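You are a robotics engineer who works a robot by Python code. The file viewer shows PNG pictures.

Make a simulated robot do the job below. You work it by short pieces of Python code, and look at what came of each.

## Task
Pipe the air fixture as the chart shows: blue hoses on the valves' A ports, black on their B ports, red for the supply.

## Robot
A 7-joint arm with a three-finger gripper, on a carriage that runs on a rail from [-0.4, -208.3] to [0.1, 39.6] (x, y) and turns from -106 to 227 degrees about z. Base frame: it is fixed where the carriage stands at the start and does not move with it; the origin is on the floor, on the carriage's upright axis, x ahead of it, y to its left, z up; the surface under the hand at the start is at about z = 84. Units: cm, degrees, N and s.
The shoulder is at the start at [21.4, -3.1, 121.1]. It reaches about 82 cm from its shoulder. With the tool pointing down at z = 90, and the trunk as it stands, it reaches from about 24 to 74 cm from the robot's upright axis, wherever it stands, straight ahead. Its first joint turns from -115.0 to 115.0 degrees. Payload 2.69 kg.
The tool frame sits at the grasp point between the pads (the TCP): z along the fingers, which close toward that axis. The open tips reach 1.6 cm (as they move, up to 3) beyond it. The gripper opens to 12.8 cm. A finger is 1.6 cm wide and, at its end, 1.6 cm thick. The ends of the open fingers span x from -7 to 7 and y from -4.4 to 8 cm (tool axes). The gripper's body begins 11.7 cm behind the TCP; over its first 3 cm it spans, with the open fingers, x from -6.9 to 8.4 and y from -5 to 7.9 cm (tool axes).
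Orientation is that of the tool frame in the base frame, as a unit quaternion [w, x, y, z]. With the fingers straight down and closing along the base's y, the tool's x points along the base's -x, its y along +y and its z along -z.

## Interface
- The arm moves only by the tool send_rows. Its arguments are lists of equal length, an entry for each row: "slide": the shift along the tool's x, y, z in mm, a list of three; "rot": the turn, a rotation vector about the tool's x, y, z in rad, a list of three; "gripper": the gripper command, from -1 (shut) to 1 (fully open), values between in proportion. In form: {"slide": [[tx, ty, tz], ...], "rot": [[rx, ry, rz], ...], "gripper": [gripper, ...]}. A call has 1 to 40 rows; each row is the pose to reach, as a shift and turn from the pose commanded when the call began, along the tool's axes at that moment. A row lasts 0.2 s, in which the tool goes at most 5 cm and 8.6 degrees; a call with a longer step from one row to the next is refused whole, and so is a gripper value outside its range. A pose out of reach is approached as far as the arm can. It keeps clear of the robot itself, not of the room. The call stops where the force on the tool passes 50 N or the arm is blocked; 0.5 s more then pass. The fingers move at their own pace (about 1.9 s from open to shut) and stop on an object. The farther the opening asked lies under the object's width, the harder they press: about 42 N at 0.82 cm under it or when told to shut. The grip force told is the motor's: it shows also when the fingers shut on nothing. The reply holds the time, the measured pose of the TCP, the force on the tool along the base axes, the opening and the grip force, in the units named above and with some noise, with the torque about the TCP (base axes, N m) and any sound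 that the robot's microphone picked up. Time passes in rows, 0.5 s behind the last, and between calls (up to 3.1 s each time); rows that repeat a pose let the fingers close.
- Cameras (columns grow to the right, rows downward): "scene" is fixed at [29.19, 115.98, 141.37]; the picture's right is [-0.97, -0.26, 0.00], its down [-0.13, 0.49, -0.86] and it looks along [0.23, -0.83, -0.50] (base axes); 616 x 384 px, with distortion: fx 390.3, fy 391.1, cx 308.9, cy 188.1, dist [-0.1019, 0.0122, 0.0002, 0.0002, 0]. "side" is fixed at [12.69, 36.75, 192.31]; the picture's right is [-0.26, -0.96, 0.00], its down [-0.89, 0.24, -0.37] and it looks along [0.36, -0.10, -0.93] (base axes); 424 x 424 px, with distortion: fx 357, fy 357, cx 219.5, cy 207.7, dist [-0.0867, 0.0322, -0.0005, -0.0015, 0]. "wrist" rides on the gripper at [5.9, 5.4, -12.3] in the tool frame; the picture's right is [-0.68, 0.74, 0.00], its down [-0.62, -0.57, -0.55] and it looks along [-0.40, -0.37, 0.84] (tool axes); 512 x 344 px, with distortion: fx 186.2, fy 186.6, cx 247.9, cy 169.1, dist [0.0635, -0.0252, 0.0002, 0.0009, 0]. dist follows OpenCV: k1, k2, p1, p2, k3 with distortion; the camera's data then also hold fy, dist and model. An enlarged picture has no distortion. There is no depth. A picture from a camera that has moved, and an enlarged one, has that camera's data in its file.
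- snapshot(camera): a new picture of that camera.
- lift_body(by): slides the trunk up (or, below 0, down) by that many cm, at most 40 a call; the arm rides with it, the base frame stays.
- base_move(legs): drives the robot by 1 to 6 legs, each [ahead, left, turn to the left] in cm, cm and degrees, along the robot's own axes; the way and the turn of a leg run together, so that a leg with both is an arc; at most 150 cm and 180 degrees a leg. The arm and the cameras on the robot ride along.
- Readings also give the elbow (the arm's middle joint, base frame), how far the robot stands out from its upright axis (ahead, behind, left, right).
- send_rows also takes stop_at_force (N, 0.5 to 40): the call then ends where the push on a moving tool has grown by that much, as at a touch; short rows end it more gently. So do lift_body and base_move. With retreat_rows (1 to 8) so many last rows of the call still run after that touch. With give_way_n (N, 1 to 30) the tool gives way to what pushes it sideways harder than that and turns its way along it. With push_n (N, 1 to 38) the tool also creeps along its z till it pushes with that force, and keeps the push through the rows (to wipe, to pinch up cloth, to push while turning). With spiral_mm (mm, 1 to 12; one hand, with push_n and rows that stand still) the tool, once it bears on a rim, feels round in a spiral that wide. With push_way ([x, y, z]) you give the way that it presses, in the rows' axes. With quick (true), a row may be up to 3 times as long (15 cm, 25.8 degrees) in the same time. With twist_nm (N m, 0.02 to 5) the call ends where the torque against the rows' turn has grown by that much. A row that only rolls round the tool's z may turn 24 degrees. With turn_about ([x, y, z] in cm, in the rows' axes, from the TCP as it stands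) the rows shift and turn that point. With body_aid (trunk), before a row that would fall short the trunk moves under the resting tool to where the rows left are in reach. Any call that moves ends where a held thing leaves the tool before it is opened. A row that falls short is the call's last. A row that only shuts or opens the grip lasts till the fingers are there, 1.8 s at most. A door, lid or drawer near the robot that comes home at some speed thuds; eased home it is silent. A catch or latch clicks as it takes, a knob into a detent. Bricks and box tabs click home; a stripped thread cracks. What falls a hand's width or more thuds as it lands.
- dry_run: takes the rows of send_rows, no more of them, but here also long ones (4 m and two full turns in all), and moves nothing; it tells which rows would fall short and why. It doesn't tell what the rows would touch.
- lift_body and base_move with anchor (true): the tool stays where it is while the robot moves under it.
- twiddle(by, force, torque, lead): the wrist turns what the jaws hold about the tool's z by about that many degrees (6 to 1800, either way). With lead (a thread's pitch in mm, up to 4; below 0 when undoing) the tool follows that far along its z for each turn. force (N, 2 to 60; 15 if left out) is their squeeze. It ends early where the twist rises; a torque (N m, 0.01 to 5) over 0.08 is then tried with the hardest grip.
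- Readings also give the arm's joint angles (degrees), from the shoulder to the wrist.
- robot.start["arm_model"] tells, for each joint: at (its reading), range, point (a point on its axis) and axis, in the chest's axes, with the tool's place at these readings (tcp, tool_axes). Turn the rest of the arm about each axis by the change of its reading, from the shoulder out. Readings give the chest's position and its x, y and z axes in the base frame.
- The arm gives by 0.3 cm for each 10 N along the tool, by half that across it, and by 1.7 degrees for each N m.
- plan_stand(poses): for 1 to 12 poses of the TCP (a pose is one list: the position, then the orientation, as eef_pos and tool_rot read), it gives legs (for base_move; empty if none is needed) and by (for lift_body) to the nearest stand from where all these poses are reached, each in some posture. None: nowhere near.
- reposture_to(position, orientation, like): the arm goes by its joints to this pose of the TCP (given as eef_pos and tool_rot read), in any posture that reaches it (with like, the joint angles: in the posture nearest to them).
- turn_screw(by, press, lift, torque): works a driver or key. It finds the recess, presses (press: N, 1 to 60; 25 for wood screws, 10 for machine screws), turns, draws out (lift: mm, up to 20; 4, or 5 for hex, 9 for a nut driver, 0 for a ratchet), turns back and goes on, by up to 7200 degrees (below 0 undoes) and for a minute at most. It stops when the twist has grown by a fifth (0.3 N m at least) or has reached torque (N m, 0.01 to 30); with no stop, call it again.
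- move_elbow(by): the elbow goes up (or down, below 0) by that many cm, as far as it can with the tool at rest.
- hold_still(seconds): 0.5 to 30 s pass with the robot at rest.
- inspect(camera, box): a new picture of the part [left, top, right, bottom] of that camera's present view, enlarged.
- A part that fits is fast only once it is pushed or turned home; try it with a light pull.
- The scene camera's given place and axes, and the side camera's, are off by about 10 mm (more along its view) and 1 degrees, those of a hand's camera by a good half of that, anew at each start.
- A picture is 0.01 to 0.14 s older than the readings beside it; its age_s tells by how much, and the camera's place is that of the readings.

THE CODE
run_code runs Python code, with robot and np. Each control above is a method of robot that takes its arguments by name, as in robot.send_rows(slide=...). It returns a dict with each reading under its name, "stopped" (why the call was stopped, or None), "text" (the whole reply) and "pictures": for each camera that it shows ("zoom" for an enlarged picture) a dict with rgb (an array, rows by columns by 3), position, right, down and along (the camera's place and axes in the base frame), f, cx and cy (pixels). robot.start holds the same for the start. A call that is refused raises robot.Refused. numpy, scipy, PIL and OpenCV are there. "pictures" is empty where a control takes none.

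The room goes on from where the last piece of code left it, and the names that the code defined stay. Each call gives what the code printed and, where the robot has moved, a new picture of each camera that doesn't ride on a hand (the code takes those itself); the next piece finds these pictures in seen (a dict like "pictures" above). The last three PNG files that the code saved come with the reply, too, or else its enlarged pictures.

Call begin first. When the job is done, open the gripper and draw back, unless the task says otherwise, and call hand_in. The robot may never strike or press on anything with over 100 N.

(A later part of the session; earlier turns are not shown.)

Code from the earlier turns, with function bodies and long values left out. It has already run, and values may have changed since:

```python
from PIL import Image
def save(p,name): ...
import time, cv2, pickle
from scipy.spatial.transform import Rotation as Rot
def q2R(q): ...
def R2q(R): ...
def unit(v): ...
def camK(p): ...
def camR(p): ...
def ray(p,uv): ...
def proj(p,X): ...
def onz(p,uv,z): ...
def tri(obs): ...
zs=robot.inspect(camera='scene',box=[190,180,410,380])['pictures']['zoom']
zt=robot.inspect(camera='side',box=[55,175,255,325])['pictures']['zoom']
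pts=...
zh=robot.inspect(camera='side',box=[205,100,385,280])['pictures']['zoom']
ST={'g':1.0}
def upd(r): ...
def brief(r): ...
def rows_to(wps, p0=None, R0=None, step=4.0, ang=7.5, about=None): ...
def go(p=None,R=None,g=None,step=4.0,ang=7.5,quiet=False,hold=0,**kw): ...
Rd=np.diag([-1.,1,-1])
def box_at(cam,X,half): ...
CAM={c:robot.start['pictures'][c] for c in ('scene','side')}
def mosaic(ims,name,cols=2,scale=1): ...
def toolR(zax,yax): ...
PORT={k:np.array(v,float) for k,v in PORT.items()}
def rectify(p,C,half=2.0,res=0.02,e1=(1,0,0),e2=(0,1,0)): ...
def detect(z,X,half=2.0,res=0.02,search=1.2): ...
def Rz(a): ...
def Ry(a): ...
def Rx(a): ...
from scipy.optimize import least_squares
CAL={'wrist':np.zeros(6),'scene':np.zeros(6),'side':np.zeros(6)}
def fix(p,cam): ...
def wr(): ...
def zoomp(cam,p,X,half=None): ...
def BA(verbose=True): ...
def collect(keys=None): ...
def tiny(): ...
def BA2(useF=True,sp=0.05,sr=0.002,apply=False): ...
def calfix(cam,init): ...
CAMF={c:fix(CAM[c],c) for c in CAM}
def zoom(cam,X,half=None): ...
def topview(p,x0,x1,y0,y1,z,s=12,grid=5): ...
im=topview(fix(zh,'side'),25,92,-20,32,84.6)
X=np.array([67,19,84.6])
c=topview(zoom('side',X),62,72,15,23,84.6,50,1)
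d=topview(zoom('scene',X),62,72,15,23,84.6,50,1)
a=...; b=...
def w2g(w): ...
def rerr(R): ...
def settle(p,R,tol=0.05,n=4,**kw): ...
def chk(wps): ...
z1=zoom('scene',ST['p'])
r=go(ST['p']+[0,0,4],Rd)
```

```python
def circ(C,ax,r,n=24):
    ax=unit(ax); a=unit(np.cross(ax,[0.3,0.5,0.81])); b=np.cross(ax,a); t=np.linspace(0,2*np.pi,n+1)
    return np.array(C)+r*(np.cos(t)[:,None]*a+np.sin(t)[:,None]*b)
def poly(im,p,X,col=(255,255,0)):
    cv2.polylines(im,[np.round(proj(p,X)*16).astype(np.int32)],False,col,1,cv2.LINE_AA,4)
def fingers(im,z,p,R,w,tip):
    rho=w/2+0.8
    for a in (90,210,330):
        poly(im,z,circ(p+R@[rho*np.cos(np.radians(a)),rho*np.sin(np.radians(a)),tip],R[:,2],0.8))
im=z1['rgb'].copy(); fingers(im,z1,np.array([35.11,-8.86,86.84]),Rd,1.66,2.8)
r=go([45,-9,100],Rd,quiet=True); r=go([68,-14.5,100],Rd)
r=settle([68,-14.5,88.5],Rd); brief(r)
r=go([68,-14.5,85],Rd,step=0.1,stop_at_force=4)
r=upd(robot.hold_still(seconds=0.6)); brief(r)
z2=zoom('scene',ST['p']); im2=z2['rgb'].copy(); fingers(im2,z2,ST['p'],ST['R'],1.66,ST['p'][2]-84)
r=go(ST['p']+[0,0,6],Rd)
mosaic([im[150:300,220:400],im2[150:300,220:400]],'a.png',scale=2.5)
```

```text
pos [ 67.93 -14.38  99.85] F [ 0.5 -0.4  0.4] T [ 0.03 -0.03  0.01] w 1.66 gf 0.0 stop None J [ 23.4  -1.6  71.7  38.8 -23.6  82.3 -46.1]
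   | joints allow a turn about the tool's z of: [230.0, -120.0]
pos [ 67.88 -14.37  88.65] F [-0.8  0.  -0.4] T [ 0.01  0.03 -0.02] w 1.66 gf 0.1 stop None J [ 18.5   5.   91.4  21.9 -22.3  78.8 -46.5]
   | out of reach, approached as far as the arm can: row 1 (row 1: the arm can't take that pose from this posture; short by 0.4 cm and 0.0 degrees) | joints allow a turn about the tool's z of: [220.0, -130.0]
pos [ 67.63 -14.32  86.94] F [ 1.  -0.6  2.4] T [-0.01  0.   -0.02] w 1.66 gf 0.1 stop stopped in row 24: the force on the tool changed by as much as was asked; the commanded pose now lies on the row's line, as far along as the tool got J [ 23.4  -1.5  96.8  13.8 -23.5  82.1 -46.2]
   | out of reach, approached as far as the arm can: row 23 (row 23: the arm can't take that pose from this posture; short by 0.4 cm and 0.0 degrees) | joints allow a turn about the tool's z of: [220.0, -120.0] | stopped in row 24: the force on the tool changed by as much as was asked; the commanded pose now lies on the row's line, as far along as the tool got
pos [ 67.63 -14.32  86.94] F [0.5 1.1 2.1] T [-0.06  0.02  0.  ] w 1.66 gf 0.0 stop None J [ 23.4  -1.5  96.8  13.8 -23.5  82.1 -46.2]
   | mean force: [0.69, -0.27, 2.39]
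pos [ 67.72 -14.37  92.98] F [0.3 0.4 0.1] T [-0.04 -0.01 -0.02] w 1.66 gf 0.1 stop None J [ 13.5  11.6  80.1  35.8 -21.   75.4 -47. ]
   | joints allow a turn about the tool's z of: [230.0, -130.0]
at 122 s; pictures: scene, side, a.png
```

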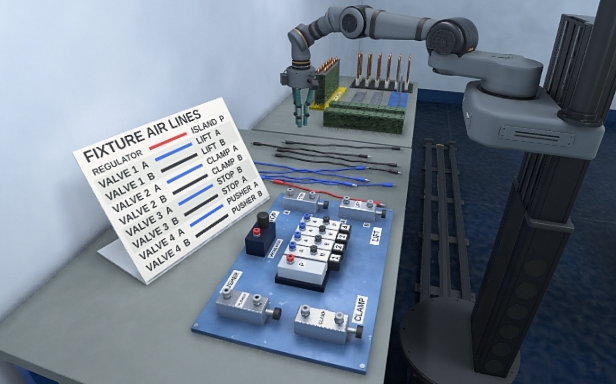

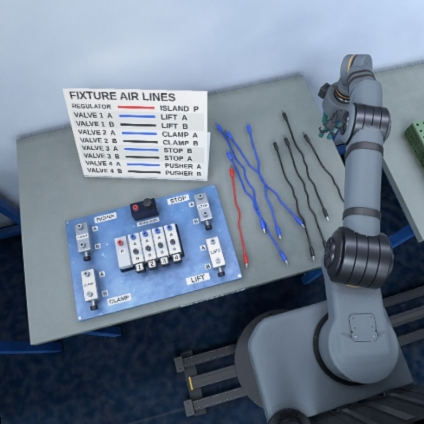

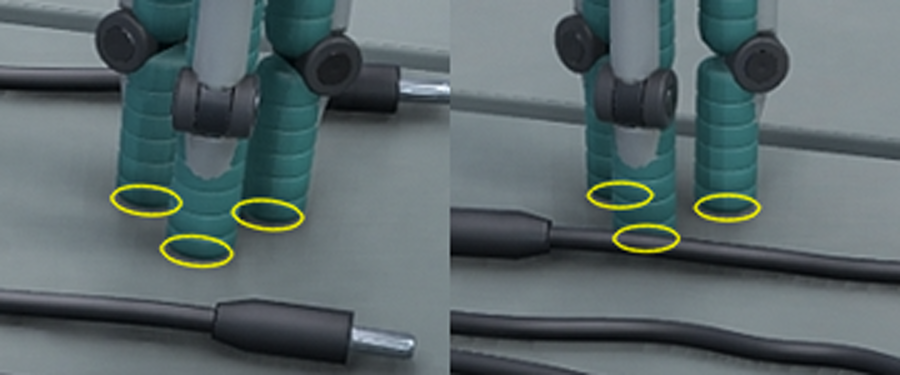

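```python
ZT=84.1
def tipz(w): return 3.0-6*(1-np.sqrt(1-((w/2+0.8-3.3)/6)**2))
def Lmap(rgb,col):
    f=rgb.astype(np.float32); R,G,B=f[...,0],f[...,1],f[...,2]
    if col=='blue': L=((B-G)/(B+20)-0.25)/0.22
    elif col=='red': L=((R-G)/(R+20)-0.1)/0.45
    else: L=(125-f.max(2)-2.0*np.clip(G-R-8,0,None))/60
    return cv2.GaussianBlur(np.clip(L,0,1),(0,0),0.8)
def pj(p,X):
    if 'dist' in p: return proj(p,X.reshape(-1,3)).reshape(X.shape[:-1]+(2,))
    if '_R' not in p: p['_R']=camR(p)
    Xc=(X-p['position'])@p['_R']; return np.stack([p['f']*Xc[...,0]/Xc[...,2]+p['cx'],p['f']*Xc[...,1]/Xc[...,2]+p['cy']],-1)
def samp(I,uv):
    sh=uv.shape[:-1]; u=uv.reshape(1,-1,2).astype(np.float32)
    if u.shape[1]>30000:
        return np.concatenate([samp(I,u[0,i:i+30000]) for i in range(0,u.shape[1],30000)]).reshape(sh+I.shape[2:])
    return cv2.remap(I,u[...,0],u[...,1],cv2.INTER_LINEAR,borderMode=cv2.BORDER_REPLICATE).reshape(sh+I.shape[2:])
LS,LT=1.4,4.4
def prof(s): return np.interp(s,[0,0.2,LS-1e-6,LS,3.45,LT],[0.2,0.28,0.28,0.6,0.6,0.42])
def plugpts(o,T,d):
    v=unit(T-2*d-o); u=unit(np.cross(d,v)); w=np.cross(d,u)
    dp=d-v*(d@v)
    if w@dp<0: w=-w
    dp=unit(dp); P=[];N=[];K=[]
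    for s in np.arange(LS+0.1,LT,0.14):
        for g in (1,-1): P.append(T-s*d+g*prof(s)*u); N.append(g*u); K.append(0)
    c=abs(d@v)
    for t in np.radians([30,42,54,66,78,90,102,114,126,138,150]):
        P.append(T-LS*d+0.6*(np.cos(t)*u+np.sin(t)*w)); N.append(unit(c*np.cos(t)*u+np.sin(t)*dp)); K.append(1)
    for s in np.arange(0.3,LS-0.1-0.6*c/np.sqrt(1-c*c),0.12):
        for g in (1,-1): P.append(T-s*d+g*0.28*u); N.append(g*u); K.append(2)
    return np.array(P),np.array(N),np.array(K)
def occl(o,P,hand):
    if hand is None: return np.zeros(len(P),bool)
    p,R,w=hand; rho=w/2+0.8; t=tipz(w); ol=R.T@(o-p); Pl=(P-p)@R
    D=ol-Pl; D/=np.linalg.norm(D,axis=1)[:,None]; S=Pl[:,None,:]+D[:,None,:]*np.arange(0.0,12,0.15)[None,:,None]
    m=np.zeros(len(P),bool)
    for a in np.radians([90,210,330]):
        z=S[...,2]; rr=np.interp(z,[t-14,t-8],[3.3,rho]); 
        rad=0.88+0.35*(abs(z-(t-4))<0.9)+0.35*(abs(z-(t-8))<0.9); rr=rr+(rad-0.88)
        m|=((np.hypot(S[...,0]-rr*np.cos(a),S[...,1]-rr*np.sin(a))<rad)&(z<t+0.08)).any(1)
    return m
def fitplug(views,T0,d0,col,hand=None,sT=(0.5,0.5,0.5),sd=(0.3,0.3,0.3),rng=(0.5,0.3,0.2,0.12,0.08,0.06),stem=True):
    T=np.array(T0,float); d=unit(d0); T0=T.copy(); d0=d.copy()
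    Ls=[Lmap(p['rgb'],col) for p in views]; Gs=[cv2.GaussianBlur(p['rgb'].astype(np.float32),(0,0),0.8) for p in views]
    for rg in rng:
        M=[]
        for p,L,G in zip(views,Ls,Gs):
            o=np.array(p['position']); P,N,K=plugpts(o,T,d); ok=~occl(o,P,hand)
            uv=pj(p,P); ok&=(uv[:,0]>3)&(uv[:,1]>3)&(uv[:,0]<L.shape[1]-3)&(uv[:,1]<L.shape[0]-3)
            ts=np.linspace(-rg,rg,41); h=max(0.03,1.3*np.linalg.norm(T-o)/p['f'])
            A=pj(p,P[:,None]+N[:,None]*(ts-h)[None,:,None]); B=pj(p,P[:,None]+N[:,None]*(ts+h)[None,:,None])
            E=samp(L,A)-samp(L,B); E2=np.linalg.norm(samp(G,A)-samp(G,B),axis=-1)/100
            E=np.where((K==2)[:,None],E2*(stem and rg<0.1),E*(0.6+np.clip(E2,0,1.5)*0.4)); E=E*(1-0.25*(ts/rg)**2)
            j=E.argmax(1); e=E.max(1); ok&=(e>0.25)&(j>0)&(j<40)
            for i in np.where(ok)[0]: M.append((P[i],N[i],ts[j[i]],min(e[i],0.8)*(0.5 if K[i]==2 else 1)))
        if len(M)<6: return T,d,dict(n=len(M),rms=9)
        P=np.array([m[0] for m in M]);N=np.array([m[1] for m in M]);t=np.array([m[2] for m in M]);w=np.array([m[3] for m in M])
        C=T-2.4*d; s=(P-C)@d; J=np.c_[N,N*s[:,None]]; x=np.zeros(6); sig=0.03+rg*0.1
        Wp=np.diag(np.r_[1/np.array(sT),1/np.array(sd)]); b0=np.r_[(T0-2.4*d0)-C,d0-d]
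        for it in range(8):
            r=t-J@x; ww=w/sig/np.sqrt(1+(r/(sig*(3 if it==0 else 1)))**2)**(2 if it>2 else 1)
            x=np.linalg.lstsq(np.r_[J*ww[:,None],Wp,[np.r_[0,0,0,d*100]]],np.r_[t*ww,Wp@b0,0],rcond=None)[0]
        d=unit(d+x[3:]); T=C+x[:3]+2.4*d
    r=t-J@x
    return T,d,dict(n=len(M),rms=round(float(np.sqrt(np.mean(r**2))),3))
def drawplug(p,T,d,hand=None,crop=3.2,size=260,extra=None):
    o=np.array(p['position']); P,N,K=plugpts(o,T,d); ok=~occl(o,P,hand)
    c=pj(p,(T-1.8*d)[None])[0]; hp=crop*p['f']/((T-o)@camR(p)[:,2]); k=size/(2*hp)
    A=np.array([[k,0,size/2-k*c[0]],[0,k,size/2-k*c[1]]]); im=cv2.warpAffine(p['rgb'],A,(size,size),flags=cv2.INTER_CUBIC)
    for X,colr in [(P[ok],(255,255,0)),(T[None],(255,0,255))]+([(extra,(0,255,0))] if extra is not None else []):
        if len(X)==0: continue
        for u in pj(p,X)*k+A[:,2]: cv2.circle(im,(int(u[0]*16),int(u[1]*16)),14,colr,-1,cv2.LINE_AA,4)
    return im
def coarse(p,T,d,col,dr=1.0,da=20):
    L=Lmap(p['rgb'],col); best=(-9,None,None); s=np.arange(LS+0.15,LT,0.3)
    pin=np.array([(a,b*prof(a)) for a in s for b in (-0.7,0,0.7)]); pout=np.array([(a,b*(prof(a)+0.2)) for a in s for b in (-1,1)]+[(LS-0.25,b) for b in (-.5,-.25,0,.25,.5)]*2+[(LT+0.3,b) for b in (-.55,.55)]*2)
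    g=np.arange(-dr,dr+.01,0.1); G=np.array([(a,b,0) for a in g for b in g]); C=T-2.4*d
    for a in np.arange(-da,da+1,4):
        dd=Rz(a)@d; n=np.cross([0,0,1],dd); Ts=C+G+2.4*dd
        f=lambda Q: samp(L,pj(p,Ts[:,None]-Q[None,:,0:1]*dd+Q[None,:,1:2]*n)).mean(1)
        sc=f(pin)-f(pout); i=sc.argmax()
        if sc[i]>best[0]: best=(sc[i],Ts[i],dd)
    return best[1],best[2],best[0]
def hdir(az): return np.array([np.cos(np.radians(az)),np.sin(np.radians(az)),0])
def azof(d): return float(np.degrees(np.arctan2(d[1],d[0])))
UP=np.array([0,0,1.])
def graspR(d,al):
    d=unit(d); n=unit(UP-d*(d@UP)); a=np.radians(al); return toolR(np.cos(a)*d-np.sin(a)*n,np.sin(a)*d+np.cos(a)*n)
GT=np.array([0,-0.81,2.72])
# clearance model
CH=np.array([[64.7,27.4,84.1],[76.7,67.7,84.1],[91.7,62.7,110.8],[78.8,23.2,110.8]])
chp=[CH[0]*(1-a)*(1-b)+CH[1]*a*(1-b)+CH[2]*a*b+CH[3]*(1-a)*b for a in np.linspace(0,1,45) for b in np.linspace(0,1,32)]
chp+=[CH[0]+(np.array([82.5,22,84.5])-CH[0])*a for a in np.linspace(0,1,20)]
chp=np.array(chp)
BOX={'plate':([30,25.5,84],[62.5,75.8,85.3]),'isl':([39,41,85],[51.5,61,89.4]),'reg':([56.2,44.3,85],[60.5,53.8,89.5]),'knob':([56.7,45.2,85],[60,48.8,93.0]),
 'PU':([49.3,68,85],[59,71.2,88.6]),'CL':([34.3,68,85],[44,71.2,88.6]),'ST':([49.3,30,85],[59,33.2,88.6]),'LI':([34.3,30,85],[44,33.2,88.6]),
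 'PUr':([46,68.3,85],[50,70.9,88.3]),'CLr':([31,68.3,85],[35,70.9,88.3]),'STr':([46,30.3,85],[50,32.9,88.3]),'LIr':([31,30.3,85],[35,32.9,88.3])}
def handpts(w):
    rho=w/2+0.8; t=tipz(w); P=[];N=[]
    th=np.linspace(0,2*np.pi,12,endpoint=False)
    for nm,a in (('C',90),('A',210),('B',330)):
        a=np.radians(a)
        for z in np.arange(t,t-14.1,-0.5):
            rr=np.interp(z,[t-14,t-8],[3.3,rho]); k=0.45*((abs(z-(t-4))<0.9)|(abs(z-(t-8))<0.9)); 
            for q in th: P.append([(rr+k)*np.cos(a)+(0.8+k)*np.cos(q),(rr+k)*np.sin(a)+(0.8+k)*np.sin(q),z]); N.append(nm+('tip' if z>t-2.9 else ''))
    for z in np.arange(-11.7,-36,-2):
        for q in np.linspace(0,2*np.pi,20,endpoint=False): P.append([5.3*np.cos(q),5.3*np.sin(q),z]); N.append('body')
    for nm,c,h in (('cam',[6.4,5.9,-13.3],2.3),('box',[-5.6,3.3,-14.6],2.3)):
        for a in (-1,0,1):
            for b in (-1,0,1):
                for e in (-1,0,1): P.append(np.array(c)+h*np.array([a,b,e*1.15])); N.append(nm)
    return np.array(P),np.array(N)
from scipy.spatial import cKDTree
chtree=cKDTree(chp); PLUGGED={}
def clear(p,R,w=2.2,n=4):
    P,N=handpts(w); X=np.array(p)+P@R.T; out=[]
    def add(nm,dd):
        i=dd.argmin(); out.append((round(float(dd[i]),2),nm,str(N[i])))
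    add('chart',chtree.query(X)[0]); add('table',np.where(np.char.endswith(N,'tip'),9,X[:,2]-ZT))
    for k,(a,b) in BOX.items():
        q=np.maximum(np.array(a)-X,X-np.array(b)); add(k,np.linalg.norm(np.maximum(q,0),axis=1)+np.minimum(q.max(1),0))
    for k,c in PORT.items():
        for nm,rad,top in [(k,0.85,c[2])]+([(k+'plug',0.6,c[2]+3.5)] if k in PLUGGED else []):
            q=np.c_[np.hypot(X[:,0]-c[0],X[:,1]-c[1])-rad,X[:,2]-top]; add(nm,np.linalg.norm(np.maximum(q,0),axis=1)+np.minimum(q.max(1),0))
    return sorted(out)[:n]
r=go([60,-5,104],Rd,g=w2g(2.3),quiet=True)
T=np.array([38.7,10.7,84.7]); d=hdir(180); Rg=graspR(d,45); pg=T-3.1*d-Rg@GT
print(pg,clear(pg,Rg)); print(chk([(pg+[0,0,10],Rg,0),(pg,Rg,0)]))
r=go(pg+[0,0,10],Rg); r=settle(pg+[0,0,3],Rg); brief(r)
w=wr(); z=zoomp('wrist',w,T-2.4*d,40)
T1,d1,sc=coarse(z,T,d,'blue'); print(T1,d1,sc)
T2,d2,info=fitplug([z],T1,d1,'blue',(ST['p'],ST['R'],2.3),sT=(1,1,0.01),sd=(.3,.3,.01)); print(T2,d2,info)
mosaic([w,drawplug(z,T2,d2,size=344)],'a.png')
```

```text
[43.15 10.7  87.2 ] [(1.85, 'table', 'A'), (11.19, 'chart', 'body'), (11.62, 'plate', 'A'), (13.53, 'STB', 'box')]
every row is in reach
pos [43.24 10.84 97.18] F [-0.5  0.   0.3] T [0.01 0.06 0.02] w 2.36 gf 0.1 stop None J [  -6.5    9.1   64.4   87.4  -28.2   87.4 -117.2]
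   | joints allow a turn about the tool's z of: [350.0, -50.0]
pos [43.14 10.75 90.39] F [-0.2  0.1  0.3] T [0.03 0.01 0.01] w 2.36 gf 0.0 stop None J [  -6.1    8.7   76.1   80.2  -25.6   81.1 -114.7]
   | mean force: [-0.23, 0.04, -0.16] | joints allow a turn about the tool's z of: [340.0, -60.0]
[38.41 10.87 84.7 ] [-1.    0.07  0.  ] 0.21045628
[38.71 10.6  84.7 ] [-1. -0. -0.] {'n': 19, 'rms': 0.011}
at 130 s; pictures: scene, side, a.png
```

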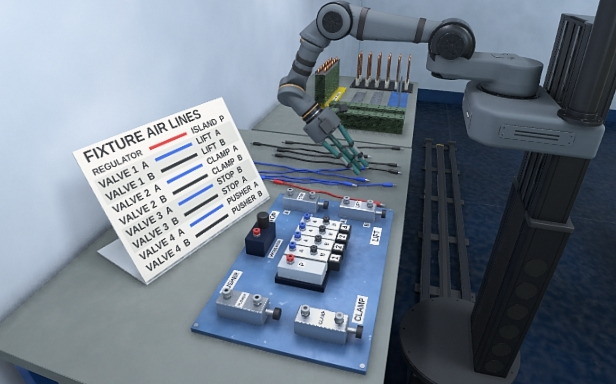

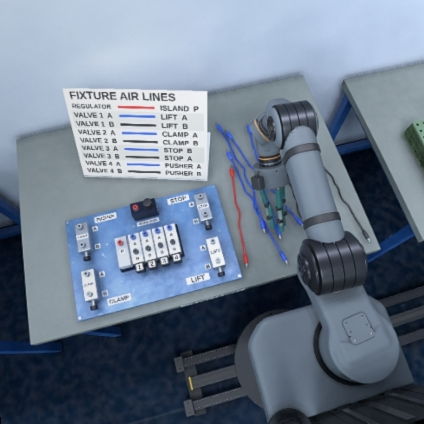

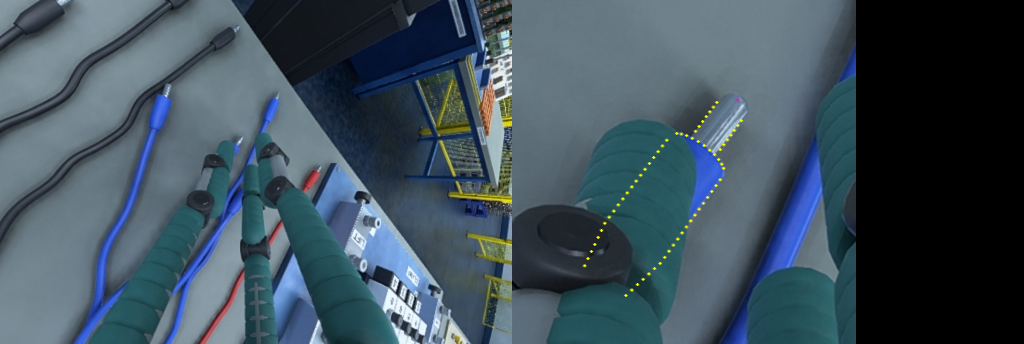

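```python
T=np.array([38.7,10.62,84.7]); pg=T-3.1*d-Rg@GT
r=settle(pg+[0,0,1.5],Rg); brief(r)
r=go(ST['p']+[0,0,-2.0],Rg,step=0.1,stop_at_force=4)
r=upd(robot.hold_still(seconds=0.6)); brief(r)
def look3(X,name='a.png',half=(None,None,None)):
    V=[zoom(c,X,h) for c,h in zip(('wrist','scene','side'),half)]
    return V
def cropat(p,X,crop=4,size=340):
    c=pj(p,np.array(X)[None])[0]; hp=crop*p['f']/((X-np.array(p['position']))@camR(p)[:,2]); k=size/(2*hp)
    A=np.array([[k,0,size/2-k*c[0]],[0,k,size/2-k*c[1]]]); return cv2.warpAffine(p['rgb'],A,(size,size),flags=cv2.INTER_CUBIC)
X=T-2.4*d; V=look3(X,half=(40,None,None)); mosaic([cropat(v,X) for v in V],'a.png',cols=3)
```

```text
pos [43.12 10.57 88.9 ] F [-1.3  0.6 -0.2] T [ 0.02 -0.03  0.01] w 2.36 gf 0.1 stop None J [  -5.6    8.6   78.7   78.   -25.3   80.6 -114.4]
   | mean force: [-0.16, -0.07, 0.33] | joints allow a turn about the tool's z of: [330.0, -60.0]
pos [43.09 10.7  87.27] F [ 0.2 -0.1  0.5] T [0.02 0.01 0.  ] w 2.36 gf 0.0 stop stopped in row 17: the force on the tool changed by as much as was asked; the commanded pose now lies on the row's line, as far along as the tool got J [  -5.3    7.8   82.1   74.4  -25.7   81.5 -114.6]
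   | joints allow a turn about the tool's z of: [330.0, -60.0] | stopped in row 17: the force on the tool changed by as much as was asked; the commanded pose now lies on the row's line, as far along as the tool got
pos [43.09 10.7  87.27] F [-0.2  0.5  0.1] T [-0.01  0.03  0.01] w 2.36 gf 0.1 stop None J [  -5.3    7.8   82.1   74.4  -25.7   81.5 -114.6]
   | mean force: [0.3, -0.35, 0.11]
at 138 s; pictures: scene, side, a.png
```

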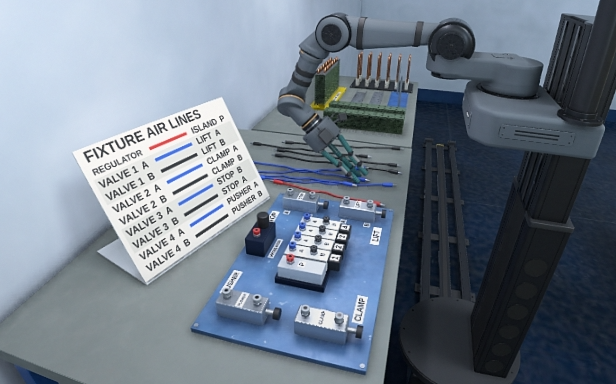

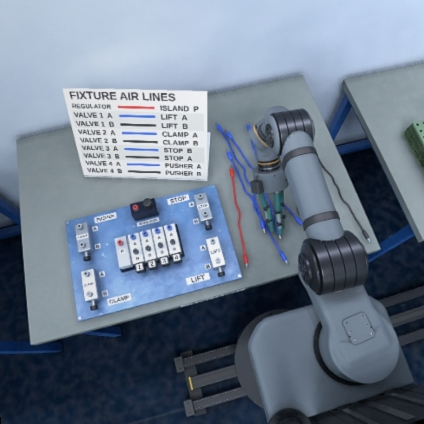

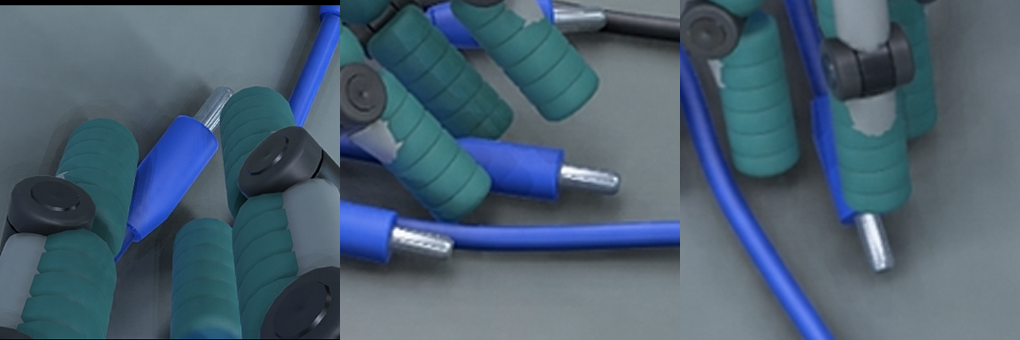

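```python
p0=ST['p'].copy(); R0=ST['R'].copy()
wps=[(p0+[0,0,-0.12],R0,ST['g']),(p0+[0,0,-0.25],R0,-1)]+[(p0+[0,0,-0.25],R0,-1)]*3
r=upd(robot.send_rows(**rows_to(wps))); ST['g']=-1; brief(r)
V=look3(X,half=(40,None,None)); a=[cropat(v,X) for v in V]
r=go(ST['p']+[0,0,4],step=1,hold=3)
X=ST['p']+ST['R']@GT; V=look3(X,half=(40,None,None)); a+=[cropat(v,X) for v in V]
mosaic(a,'a.png',cols=3)
def inhand(T,d): 
    return ST['R'].T@(T-ST['p']),ST['R'].T@d
hand=(ST['p'],ST['R'],r['width'])
T2,d2,info=fitplug(V[:2],X+3.1*d,d,'blue',hand); print(T2,d2,info,inhand(T2,d2))
mosaic([drawplug(v,T2,d2,hand) for v in V],'b.png',cols=3)
```

```text
pos [43.22 10.84 87.13] F [ 0.6 -0.7  3. ] T [ 0.03  0.03 -0.03] w 1.4 gf 41.6 stop None J [  -5.3    7.7   82.7   73.7  -25.8   81.7 -114.6]
   | mean force: [0.52, -0.17, 3.76] | joints allow a turn about the tool's z of: [330.0, -60.0]
pos [43.22 10.62 91.09] F [ 1.1 -0.8 -1. ] T [0.   0.   0.04] w 1.31 gf 41.9 stop None J [  -5.4    7.8   75.1   80.3  -26.2   82.9 -115.1]
   | mean force: [0.13, -0.19, 0.29] | joints allow a turn about the tool's z of: [340.0, -60.0]
[38.66 10.92 88.68] [-1.    0.05 -0.01] {'n': 52, 'rms': 0.018} (array([-0.3 ,  1.49,  4.94]), array([-0.04,  0.69,  0.72]))
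at 144 s; pictures: scene, side, a.png, b.png
```

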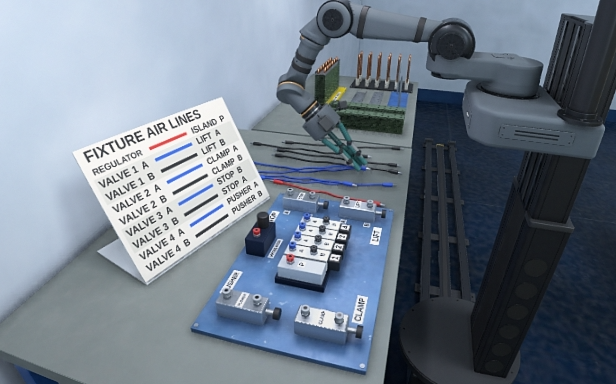

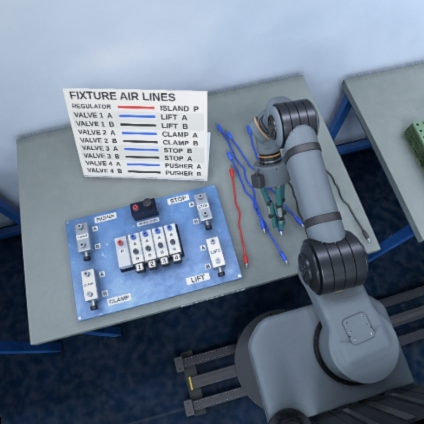

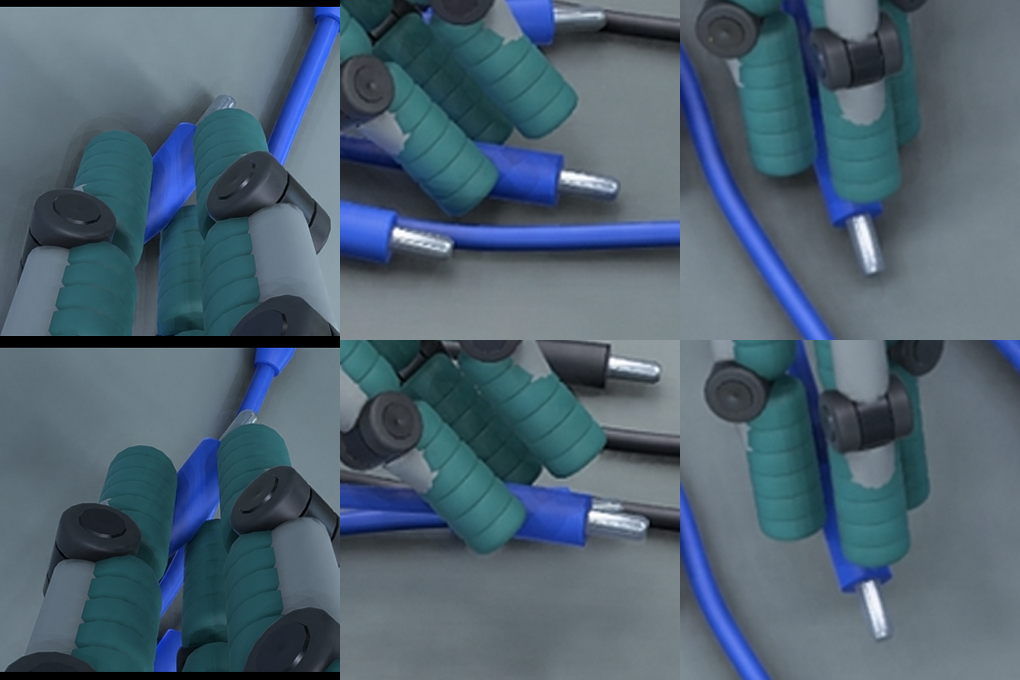

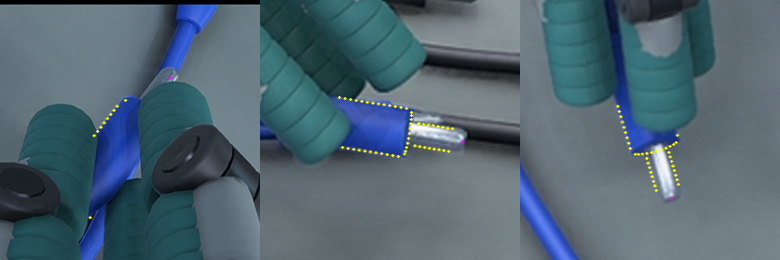

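```python
HT,Hd=inhand(T2,d2)
def plugnow(): return ST['p']+ST['R']@HT, ST['R']@Hd
def measure(col,cams=('wrist','scene','side'),use=None,sT=(.3,.3,.3),sd=(.15,.15,.15),rng=(0.4,0.25,0.15,0.09,0.06)):
    global HT,Hd
    T,d=plugnow(); V=[zoom(c,T-1.8*d,34 if c=='wrist' else None) for c in cams]; hand=(ST['p'],ST['R'],ST['r']['width'])
    U=[v for i,v in enumerate(V) if v is not None and (use is None or i in use)]
    T2,d2,info=fitplug(U,T,d,col,hand,sT,sd,rng); HT,Hd=inhand(T2,d2)
    print('plug',T2,d2,info,'in hand',HT,Hd)
    return [drawplug(v,T2,d2,hand) for v in V if v is not None]
r=go(ST['p']+[2,0,14],step=2,hold=3)
a=measure('blue',use=(0,1))
s1=zoom('scene',[58,10,92],75)
def insR(lean,al=45):
    n=hdir(lean); a=np.radians(al); return toolR(-np.cos(a)*UP-np.sin(a)*n,-np.sin(a)*UP+np.cos(a)*n)
Ri=insR(180); p=np.array([44,20,104.])-Ri@HT
print(chk([(p,Ri,-1)]))
r=go(p,Ri,step=2,ang=5,hold=3)
a+=measure('blue',use=(0,1))
s2=zoom('scene',[58,14,95],75)
mosaic(a,'a.png',cols=3); mosaic([s1,s2],'b.png')
```

```text
pos [ 45.01  10.77 105.05] F [ 0.9 -0.5  0. ] T [ 0.    0.05 -0.02] w 1.31 gf 41.8 stop None J [  -3.1    4.4   54.9   84.6  -34.   103.7 -123.7]
   | mean force: [0.27, 0.04, 0.45] | joints allow a turn about the tool's z of: [350.0, -50.0]
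plug [ 40.47  10.99 102.63] [-1.    0.04 -0.  ] {'n': 61, 'rms': 0.019} in hand [-0.22  1.47  4.92] [-0.04  0.7   0.71]
every row is in reach
pos [ 41.77  19.76 108.36] F [ 0.2 -0.3  0.1] T [ 0.    0.08 -0.04] w 1.31 gf 41.2 stop None J [  70.4 -135.8   28.4  139.1 -115.3   47.7   60.2]
   | mean force: [0.14, 0.08, -0.42] | joints allow a turn about the tool's z of: [110.0, -230.0]
plug [ 44.11  19.93 103.93] [-0.04  0.02 -1.  ] {'n': 52, 'rms': 0.011} in hand [-0.16  1.48  4.79] [-0.03  0.73  0.68]
at 160 s; pictures: scene, side, a.png, b.png
```

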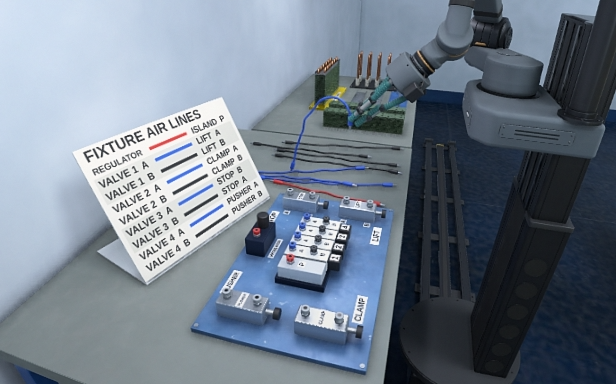

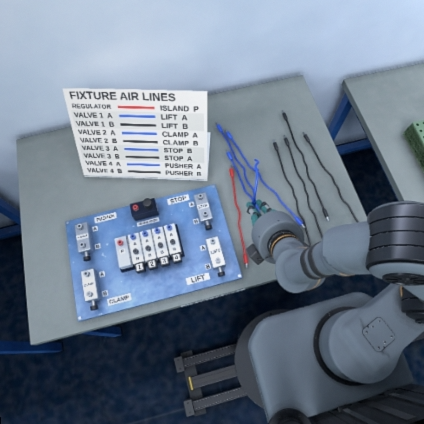

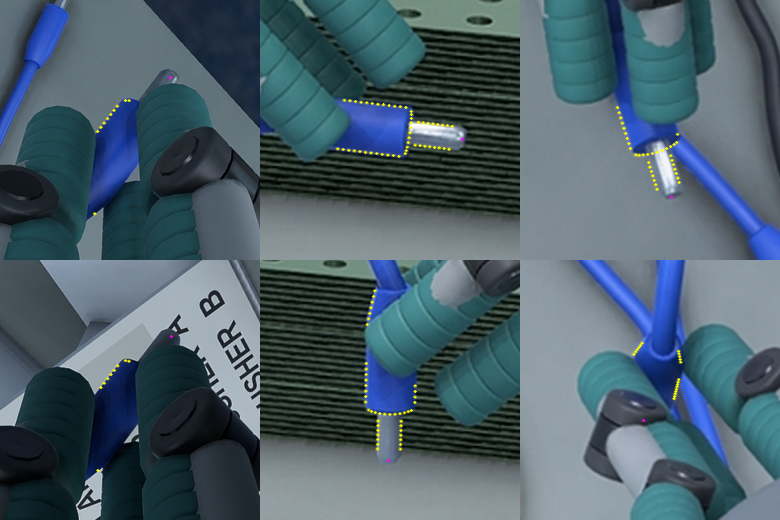

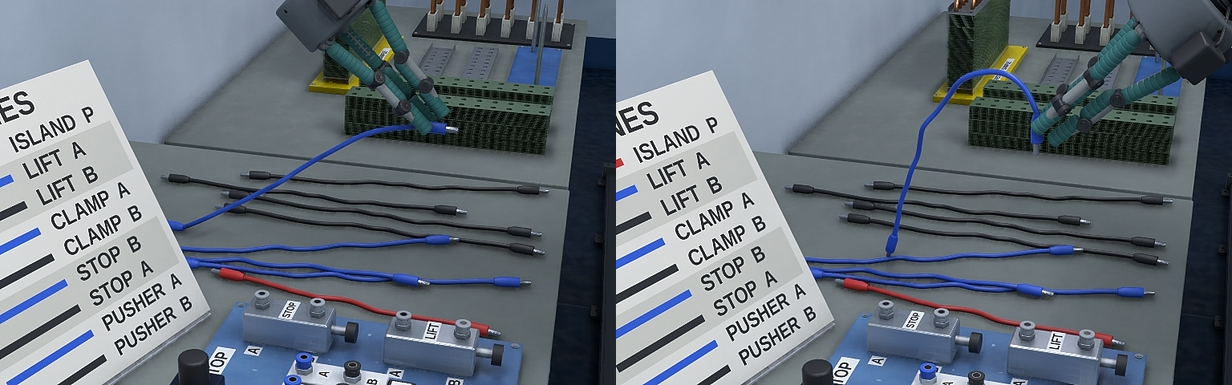

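```python
AM=robot.start['arm_model']; AP=np.array(AM['point']); AX=np.array([unit(a) for a in AM['axis']]); A0=np.array(AM['at']); ARG=np.array(AM['range'])
def fk(q):
    R=np.eye(3); t=np.zeros(3); pts=[];axs=[]
    for i in range(7):
        pts.append(R@AP[i]+t); axs.append(R@AX[i])
        Ri=Rot.from_rotvec(AX[i]*np.radians(q[i]-A0[i])).as_matrix()
        t=t+R@(AP[i]-Ri@AP[i]); R=R@Ri
    return R@np.array(AM['tcp'])+t, R@np.array(AM['tool_axes']).T, np.array(pts), np.array(axs)
def stand():
    r=ST['r']; return (r['chest position'][1], r['robot x, y, heading'][2], r['chest position'][2])
def ik(p,R,st=None,q0=None,pull=0.15):
    y,h,z=stand() if st is None else st; Rc=Rz(h); pl=Rc.T@(np.array(p)-[0,y,z]); Rl=Rc.T@R
    if q0 is None:
        wc=pl-28*Rl[:,2]; az=np.degrees(np.arctan2(wc[1],wc[0]-6)); best=None
        for j5,j6 in ((0,70),(70,60),(-70,60),(0,-50),(120,60),(-120,60)):
            for j7 in (-120,0,120):
                q,e=ik(p,R,(y,h,z),np.array([-az,0,45,85,j5,j6,j7]))
                c=e*10+np.sum(((q-ARG.mean(1))/(ARG[:,1]-ARG[:,0])*2)**4)
                if best is None or c<best[0]: best=(c,q,e)
        return best[1],best[2]
    q=np.array(q0,float)
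    for it in range(50):
        pp,RR,pts,axs=fk(q); e=np.r_[pl-pp,20*Rot.from_matrix(Rl@RR.T).as_rotvec()]
        J=np.r_[np.cross(axs,pp-pts).T,20*axs.T]; Jp=J.T@np.linalg.inv(J@J.T+2*np.eye(6))
        u=(q-ARG.mean(1))/(ARG[:,1]-ARG[:,0])*2; dq=Jp@e+(np.eye(7)-Jp@J)@(-pull*(u**3+np.r_[0,0.5*u[1],0,0,0,0,0]))*(it<35)
        dq*=min(1,0.4/abs(dq).max()); q=np.clip(q+np.degrees(dq),ARG[:,0],ARG[:,1])
    return q,float(np.linalg.norm(e))
print(stand(), fk(ST['r']['joint angles'])[0]+ST['r']['chest position'], ST['p'])
for nm,lean,st in (('CLA',180,(20,0,127)),('CLA',180,(11,0,127)),('CLA',135,(30,0,127)),('CLA',90,(35,0,127)),('LIA',180,(-15,0,127)),('LIA',-90,(25,0,127)),('2A',0,(30,0,127)),('2A',0,(38,0,123)),('2A',-30,(30,0,127)),('2B',180,(5,0,127))):
    R=insR(lean); p=PORT[nm]-R@HT; print(nm,lean,st,*ik(p,R,st),clear(p-[0,0,1.4],R,1.6,3))
Image.fromarray(topview(CAMF['side'],20,110,-25,100,84.1,s=6,grid=10)).save('a.png')
```

```text
(11.67, -0.4, 126.56) [ 41.63  20.14 108.41] [ 41.77  19.76 108.36]
CLA 180 (20, 0, 127) [-44.92 -40.74  65.76  95.45 -90.31  54.4   49.37] 1.882803467158282e-14 [(0.49, 'CLA', 'Ctip'), (1.21, 'CL', 'Ctip'), (1.27, 'CLB', 'C')]
CLA 180 (11, 0, 127) [-45.11 -41.33  78.69  57.93 -75.55  66.92  16.93] 3.1262114265551686e-14 [(0.49, 'CLA', 'Ctip'), (1.21, 'CL', 'Ctip'), (1.27, 'CLB', 'C')]
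CLA 135 (30, 0, 127) [-53.6  -21.79  72.26  75.17 -63.92  78.22  37.38] 3.2139224636468986e-14 [(0.49, 'CLA', 'Ctip'), (1.21, 'CL', 'Ctip'), (2.77, 'CLB', 'C')]
CLA 90 (35, 0, 127) [-57.64  -0.01  96.37  15.54 -73.66 134.94   8.41] 0.2862864041157237 [(0.49, 'CLA', 'Ctip'), (1.31, 'CL', 'Ctip'), (3.25, 'CLB', 'Btip')]
LIA 180 (-15, 0, 127) [-41.19 -45.44  63.91 102.68 -94.18  53.38  57.03] 2.3705611091604575e-14 [(0.49, 'LIA', 'Ctip'), (1.18, 'LI', 'Ctip'), (1.23, 'LIB', 'C')]
LIA -90 (25, 0, 127) [-24.95  70.15  61.16 116.65  28.94  54.32  77.72] 2.116901945272731e-14 [(0.49, 'LIA', 'Ctip'), (1.27, 'LI', 'Ctip'), (3.52, 'LIB', 'Atip')]
2A 0 (30, 0, 127) [-23.25   7.64  93.9   17.67 -43.62 142.29  50.01] 1.2029856413809374 [(0.49, '2A', 'Ctip'), (1.26, 'isl', 'Ctip'), (1.48, '1A', 'Btip')]
2A 0 (38, 0, 123) [-10.32  -0.8   81.47  37.66 -40.92 133.07  51.01] 1.0852342848522997e-07 [(0.49, '2A', 'Ctip'), (1.26, 'isl', 'Ctip'), (1.48, '1A', 'Btip')]
2A -30 (30, 0, 127) [ -8.43  -0.33  77.67  57.93  -4.33 100.04  85.36] 2.152875204818178e-14 [(0.49, '2A', 'Ctip'), (1.26, 'isl', 'Ctip'), (1.74, '3A', 'Ctip')]
2B 180 (5, 0, 127) [-37.04 -46.53  62.3  103.72 -96.28  52.63  56.32] 1.4919350667121184e-14 [(0.49, '2B', 'Ctip'), (1.23, 'isl', 'Ctip'), (1.49, '3B', 'Btip')]
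at 160 s; pictures: a.png
```

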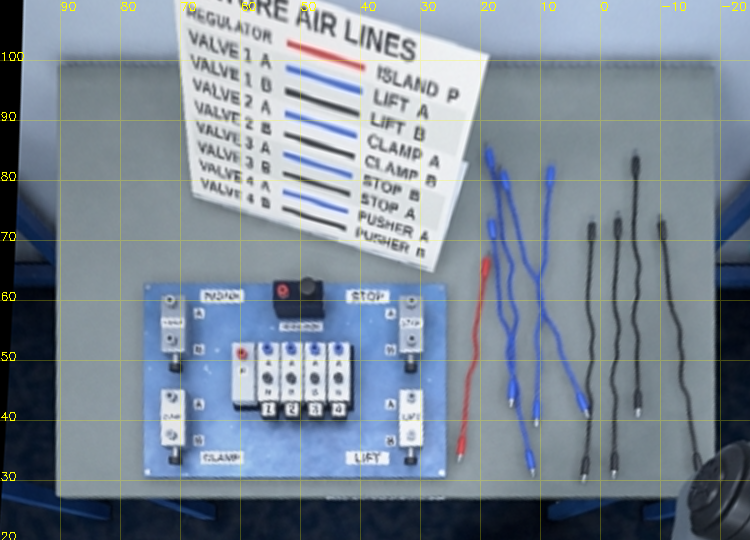

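```python
def tipto(T,R=None,**kw):
    R=ST['R'] if R is None else R
    return go(np.array(T)-R@HT,R,**kw)
r=upd(robot.lift_body(by=8)); brief(r)
r=tipto([44,24,118],Ri,step=2)
r=tipto([42,45,118],Ri,step=2)
r=upd(robot.base_move(legs=[[0,16,0]])); brief(r); print(stand())
r=tipto([46,80,117],Ri,step=2)
r=tipto([53,82,112],Ri,step=2,hold=3)
s1=zoom('scene',[58,80,100],130); save(s1,'a.png')
```

```text
pos [ 41.6   19.68 116.38] F [ 0.5 -0.5  0. ] T [ 0.02  0.07 -0.01] w 1.31 gf 41.8 stop None J [  70.1 -135.6   28.6  139.3 -115.6   47.8   60.6]
pos [ 41.65  23.75 122.59] F [ 0.5 -0.6 -0.3] T [0.05 0.06 0.  ] w 1.31 gf 41.7 stop None J [  55.9 -130.7   17.2  133.4  -88.9   52.3   34. ]
   | joints allow a turn about the tool's z of: [140.0, -210.0]
pos [ 39.85  44.98 122.25] F [-0.6  0.9 -0.5] T [ 0.03  0.03 -0.02] w 1.31 gf 41.7 stop None J [  12.8 -105.3   33.2  103.8  -74.2   70.8   18.5]
   | joints allow a turn about the tool's z of: [170.0, -210.0]
pos [ 40.04  61.08 122.39] F [ 0.2 -0.4 -1. ] T [0.   0.07 0.03] w 1.31 gf 42.0 stop None J [  12.8 -105.3   33.   103.8  -74.2   70.7   18.4]
(27.73, -0.8, 134.6)
pos [ 43.34  80.02 121.58] F [-0.9 -0.1  0.7] T [-0.02  0.01  0.03] w 1.31 gf 42.3 stop None J [-20.3 -66.9  52.5  65.6 -72.6  80.9  -4.4]
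   | joints allow a turn about the tool's z of: [210.0, -180.0]
pos [ 50.62  81.69 116.1 ] F [-0.1 -1.2  0.9] T [0.01 0.01 0.01] w 1.31 gf 41.8 stop None J [-22.7 -55.9  63.   56.8 -72.   72.2  -5.6]
   | mean force: [0.22, 0.62, -0.25] | joints allow a turn about the tool's z of: [210.0, -180.0]
at 176 s; pictures: scene, side, a.png
```

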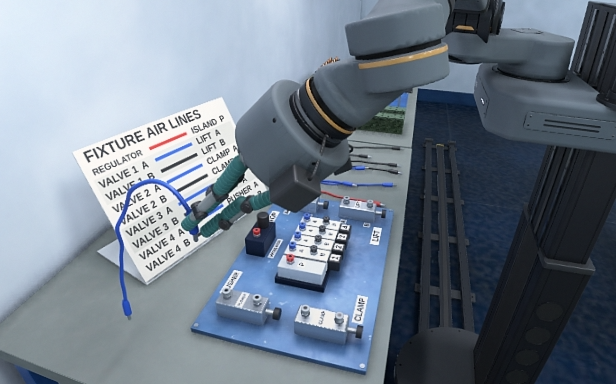

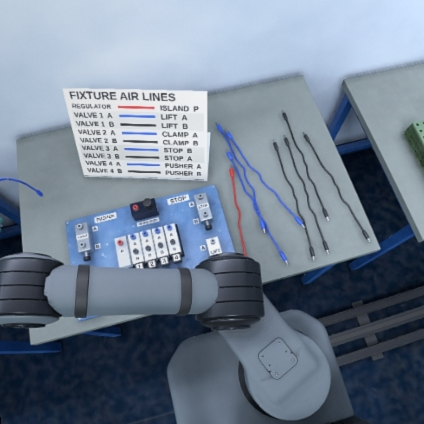

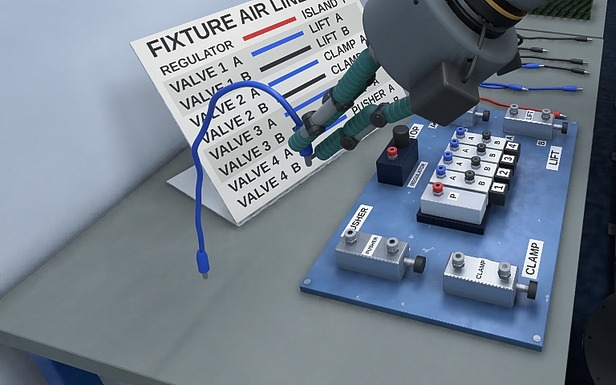

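```python
print(tri([(CAMF['scene'],(129,319)),(CAMF['side'],(45,197))]))
r=upd(robot.lift_body(by=-7)); brief(r)
r=tipto([52,81,103],Ri,step=1.5)
r=tipto([46,75,97],Ri,step=1.5)
r=upd(robot.lift_body(by=-3,anchor=True)); brief(r)
r=tipto(PORT['CLA']+[0,0,2.5],Ri,step=1.5,hold=3)
a=measure('blue',cams=('wrist','scene'))
mosaic(a,'a.png')
```

```text
(array([70.85, 79.81, 88.93]), [0.3267205204752764, 0.3267205204752565])
pos [ 50.58  81.58 109.11] F [-0.8  0.2 -0.8] T [0.   0.   0.02] w 1.31 gf 42.5 stop None J [-22.  -56.6  63.1  56.3 -71.9  72.7  -6.1]
pos [ 49.66  80.88 107.57] F [ 1.3 -0.1  0. ] T [0.01 0.03 0.01] w 1.31 gf 41.8 stop None J [-19.1 -60.8  64.   58.6 -72.3  70.9  -1.4]
   | joints allow a turn about the tool's z of: [200.0, -180.0]
pos [ 43.93  74.71 101.41] F [-0.5 -0.1  0.1] T [0.   0.01 0.02] w 1.31 gf 41.9 stop None J [ -5.3 -82.4  65.8  72.2 -75.9  66.5  18.6]
   | joints allow a turn about the tool's z of: [190.0, -220.0]
pos [ 43.9   74.72 101.31] F [-0.1  0.1 -0.2] T [ 0.02  0.02 -0.02] w 1.31 gf 41.6 stop None J [ -4.7 -83.   61.5  73.  -74.8  68.9  14.4]
pos [39.87 69.62 97.49] F [ 0.4 -1.   0. ] T [ 0.02  0.02 -0.01] w 1.31 gf 41.4 stop None J [  4.5 -97.4  62.9  82.4 -76.7  65.1  28.5]
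   | mean force: [-0.42, 0.25, -0.23] | joints allow a turn about the tool's z of: [190.0, -240.0]
plug [42.14 69.81 92.96] [-0.07  0.03 -1.  ] {'n': 38, 'rms': 0.015} in hand [-0.19  1.61  4.8 ] [-0.03  0.75  0.66]
at 189 s; pictures: scene, side, a.png
```

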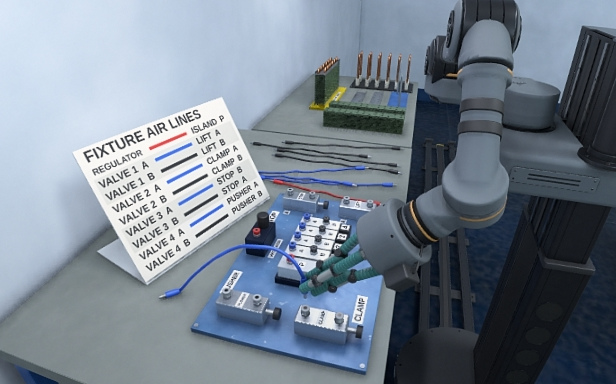

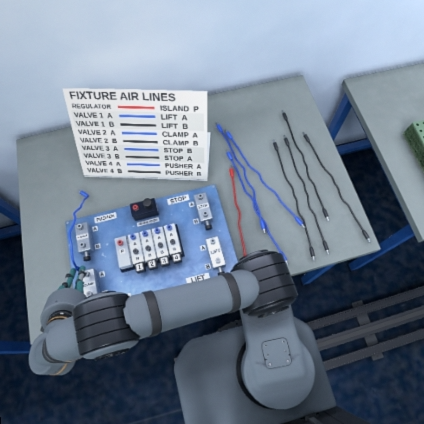

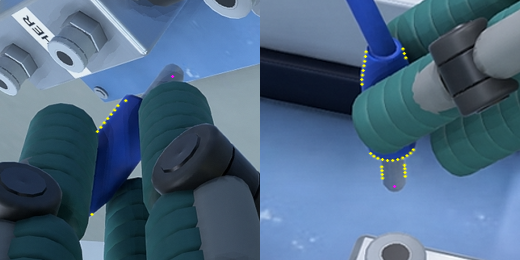

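```python
def rot_between(a,b):
    a=unit(a);b=unit(b);c=np.cross(a,b);s=np.linalg.norm(c)
    return Rot.from_rotvec(c/max(s,1e-9)*np.arctan2(s,a@b)).as_matrix()
def upright(R=None):
    R=ST['R'] if R is None else R
    return rot_between(R@Hd,-UP)@R
def portfix(k):
    # where the wrist camera sees the port now
    z=zoom('wrist',PORT[k]); 
    if z is None: return None,0,None
    P,s,vis=detect(z,PORT[k],half=2.0,search=0.6); o=np.array(z['position'])
    return P-PORT[k],s,vis
k='CLA'; R1=upright(); r=settle(PORT[k]+[0,0,0.5]-R1@HT,R1,step=0.5); brief(r)
a=measure('blue',cams=('wrist','scene'),sT=(.15,.15,.15),sd=(.05,.05,.05),rng=(0.2,0.12,0.08,0.06))
print(plugnow()[0]-PORT[k]); dp,s,vis=portfix(k); print(dp,s)
mosaic(a+[vis],'a.png',cols=3)
```

```text
pos [39.5  69.47 95.29] F [ 0.3  0.1 -0.3] T [-0.02  0.02  0.01] w 1.31 gf 42.1 stop None J [  2.5 -97.5  68.1  80.6 -80.6  68.3  31.9]
   | mean force: [-0.02, 0.29, -0.27] | joints allow a turn about the tool's z of: [180.0, -240.0]
plug [42.09 69.62 90.91] [ 0.01 -0.   -1.  ] {'n': 23, 'rms': 0.019} in hand [-0.24  1.58  4.83] [-0.02  0.75  0.67]
[-0.08  0.01  0.49]
[-0.15  0.06  0.  ] 0.7172619104385376
at 198 s; pictures: scene, side, a.png
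```

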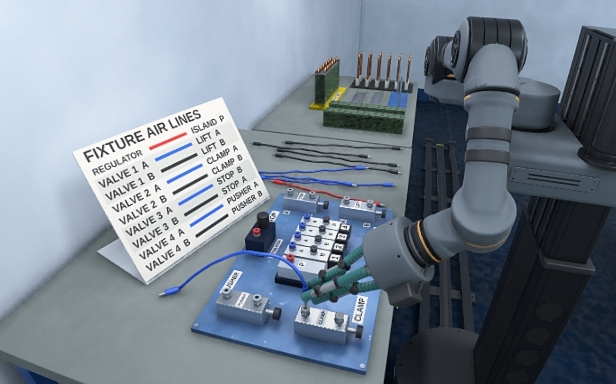

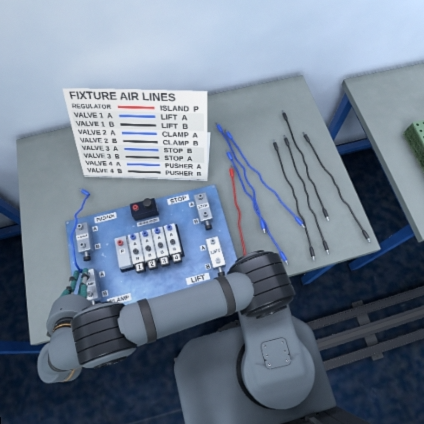

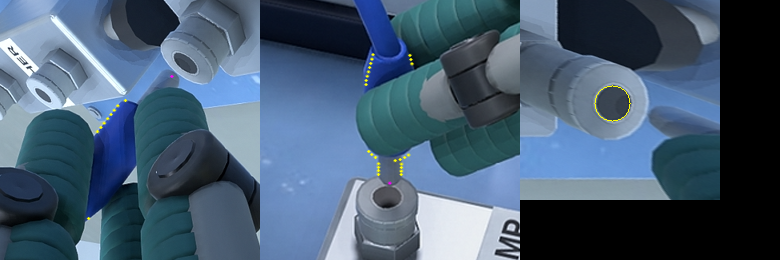

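```python
def mf(r):
    for l in r['text'].split('\n'):
        if l.startswith('mean force'): return np.array(eval(l.split(':')[1]))
    return np.array(r['wrist_force'])
def extra(r):
    skip=('time_s','eef_pos','tool_rot','wrist_force','torque','width','finger_force','joint angles','elbow','trunk travel left (down, up)','robot x, y, heading','stands out','chest position','chest axes','mean force',"joints allow a turn about the tool's z of")
    return ' | '.join(l[:150] for l in r['text'].split('\n') if l.split(':')[0] not in skip)
def rel(dp,step=0.1,hold=3,g=None,**kw):
    if g is not None: ST['g']=g
    rows=rows_to([(ST['p']+np.array(dp,float),ST['R'],ST['g'])],step=step)
    for kk in rows: rows[kk]+=[rows[kk][-1]]*hold
    return upd(robot.send_rows(**rows,**kw))
def log(r,k): print('tip',plugnow()[0]-PORT[k],'F',mf(r).round(1),'T',np.array(r['torque']),'w',r['width'],extra(r))
r=rel([0.06,0,-0.3]); log(r,k)
for i in range(4):
    r=rel([0,0,-0.3],stop_at_force=8); log(r,k)
    if r['stopped'] or mf(r)[2]>8: break
X=PORT[k]+[0,0,1]
mosaic([cropat(zoom('wrist',X,34),X,3),cropat(zoom('scene',X),X,3)],'a.png')
```

```text
tip [ 0.05 -0.03  0.3 ] F [-0.3 -0.2 -0.1] T [-0.02  0.05 -0.02] w 1.31 
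tip [0.17 0.08 0.05] F [0.3 0.  0. ] T [0.   0.03 0.02] w 1.31 
tip [-0.06  0.11 -0.33] F [-0.4  2.3  0.7] T [0.13 0.04 0.07] w 1.31 
tip [ 0.07  0.12 -0.38] F [0.2 1.2 4. ] T [ 0.04 -0.05  0.04] w 1.31 
tip [-0.09  0.22 -0.65] F [-0.2  2.4  3.8] T [ 0.13 -0.06  0.04] w 1.31
at 210 s; pictures: scene, side, a.png
```

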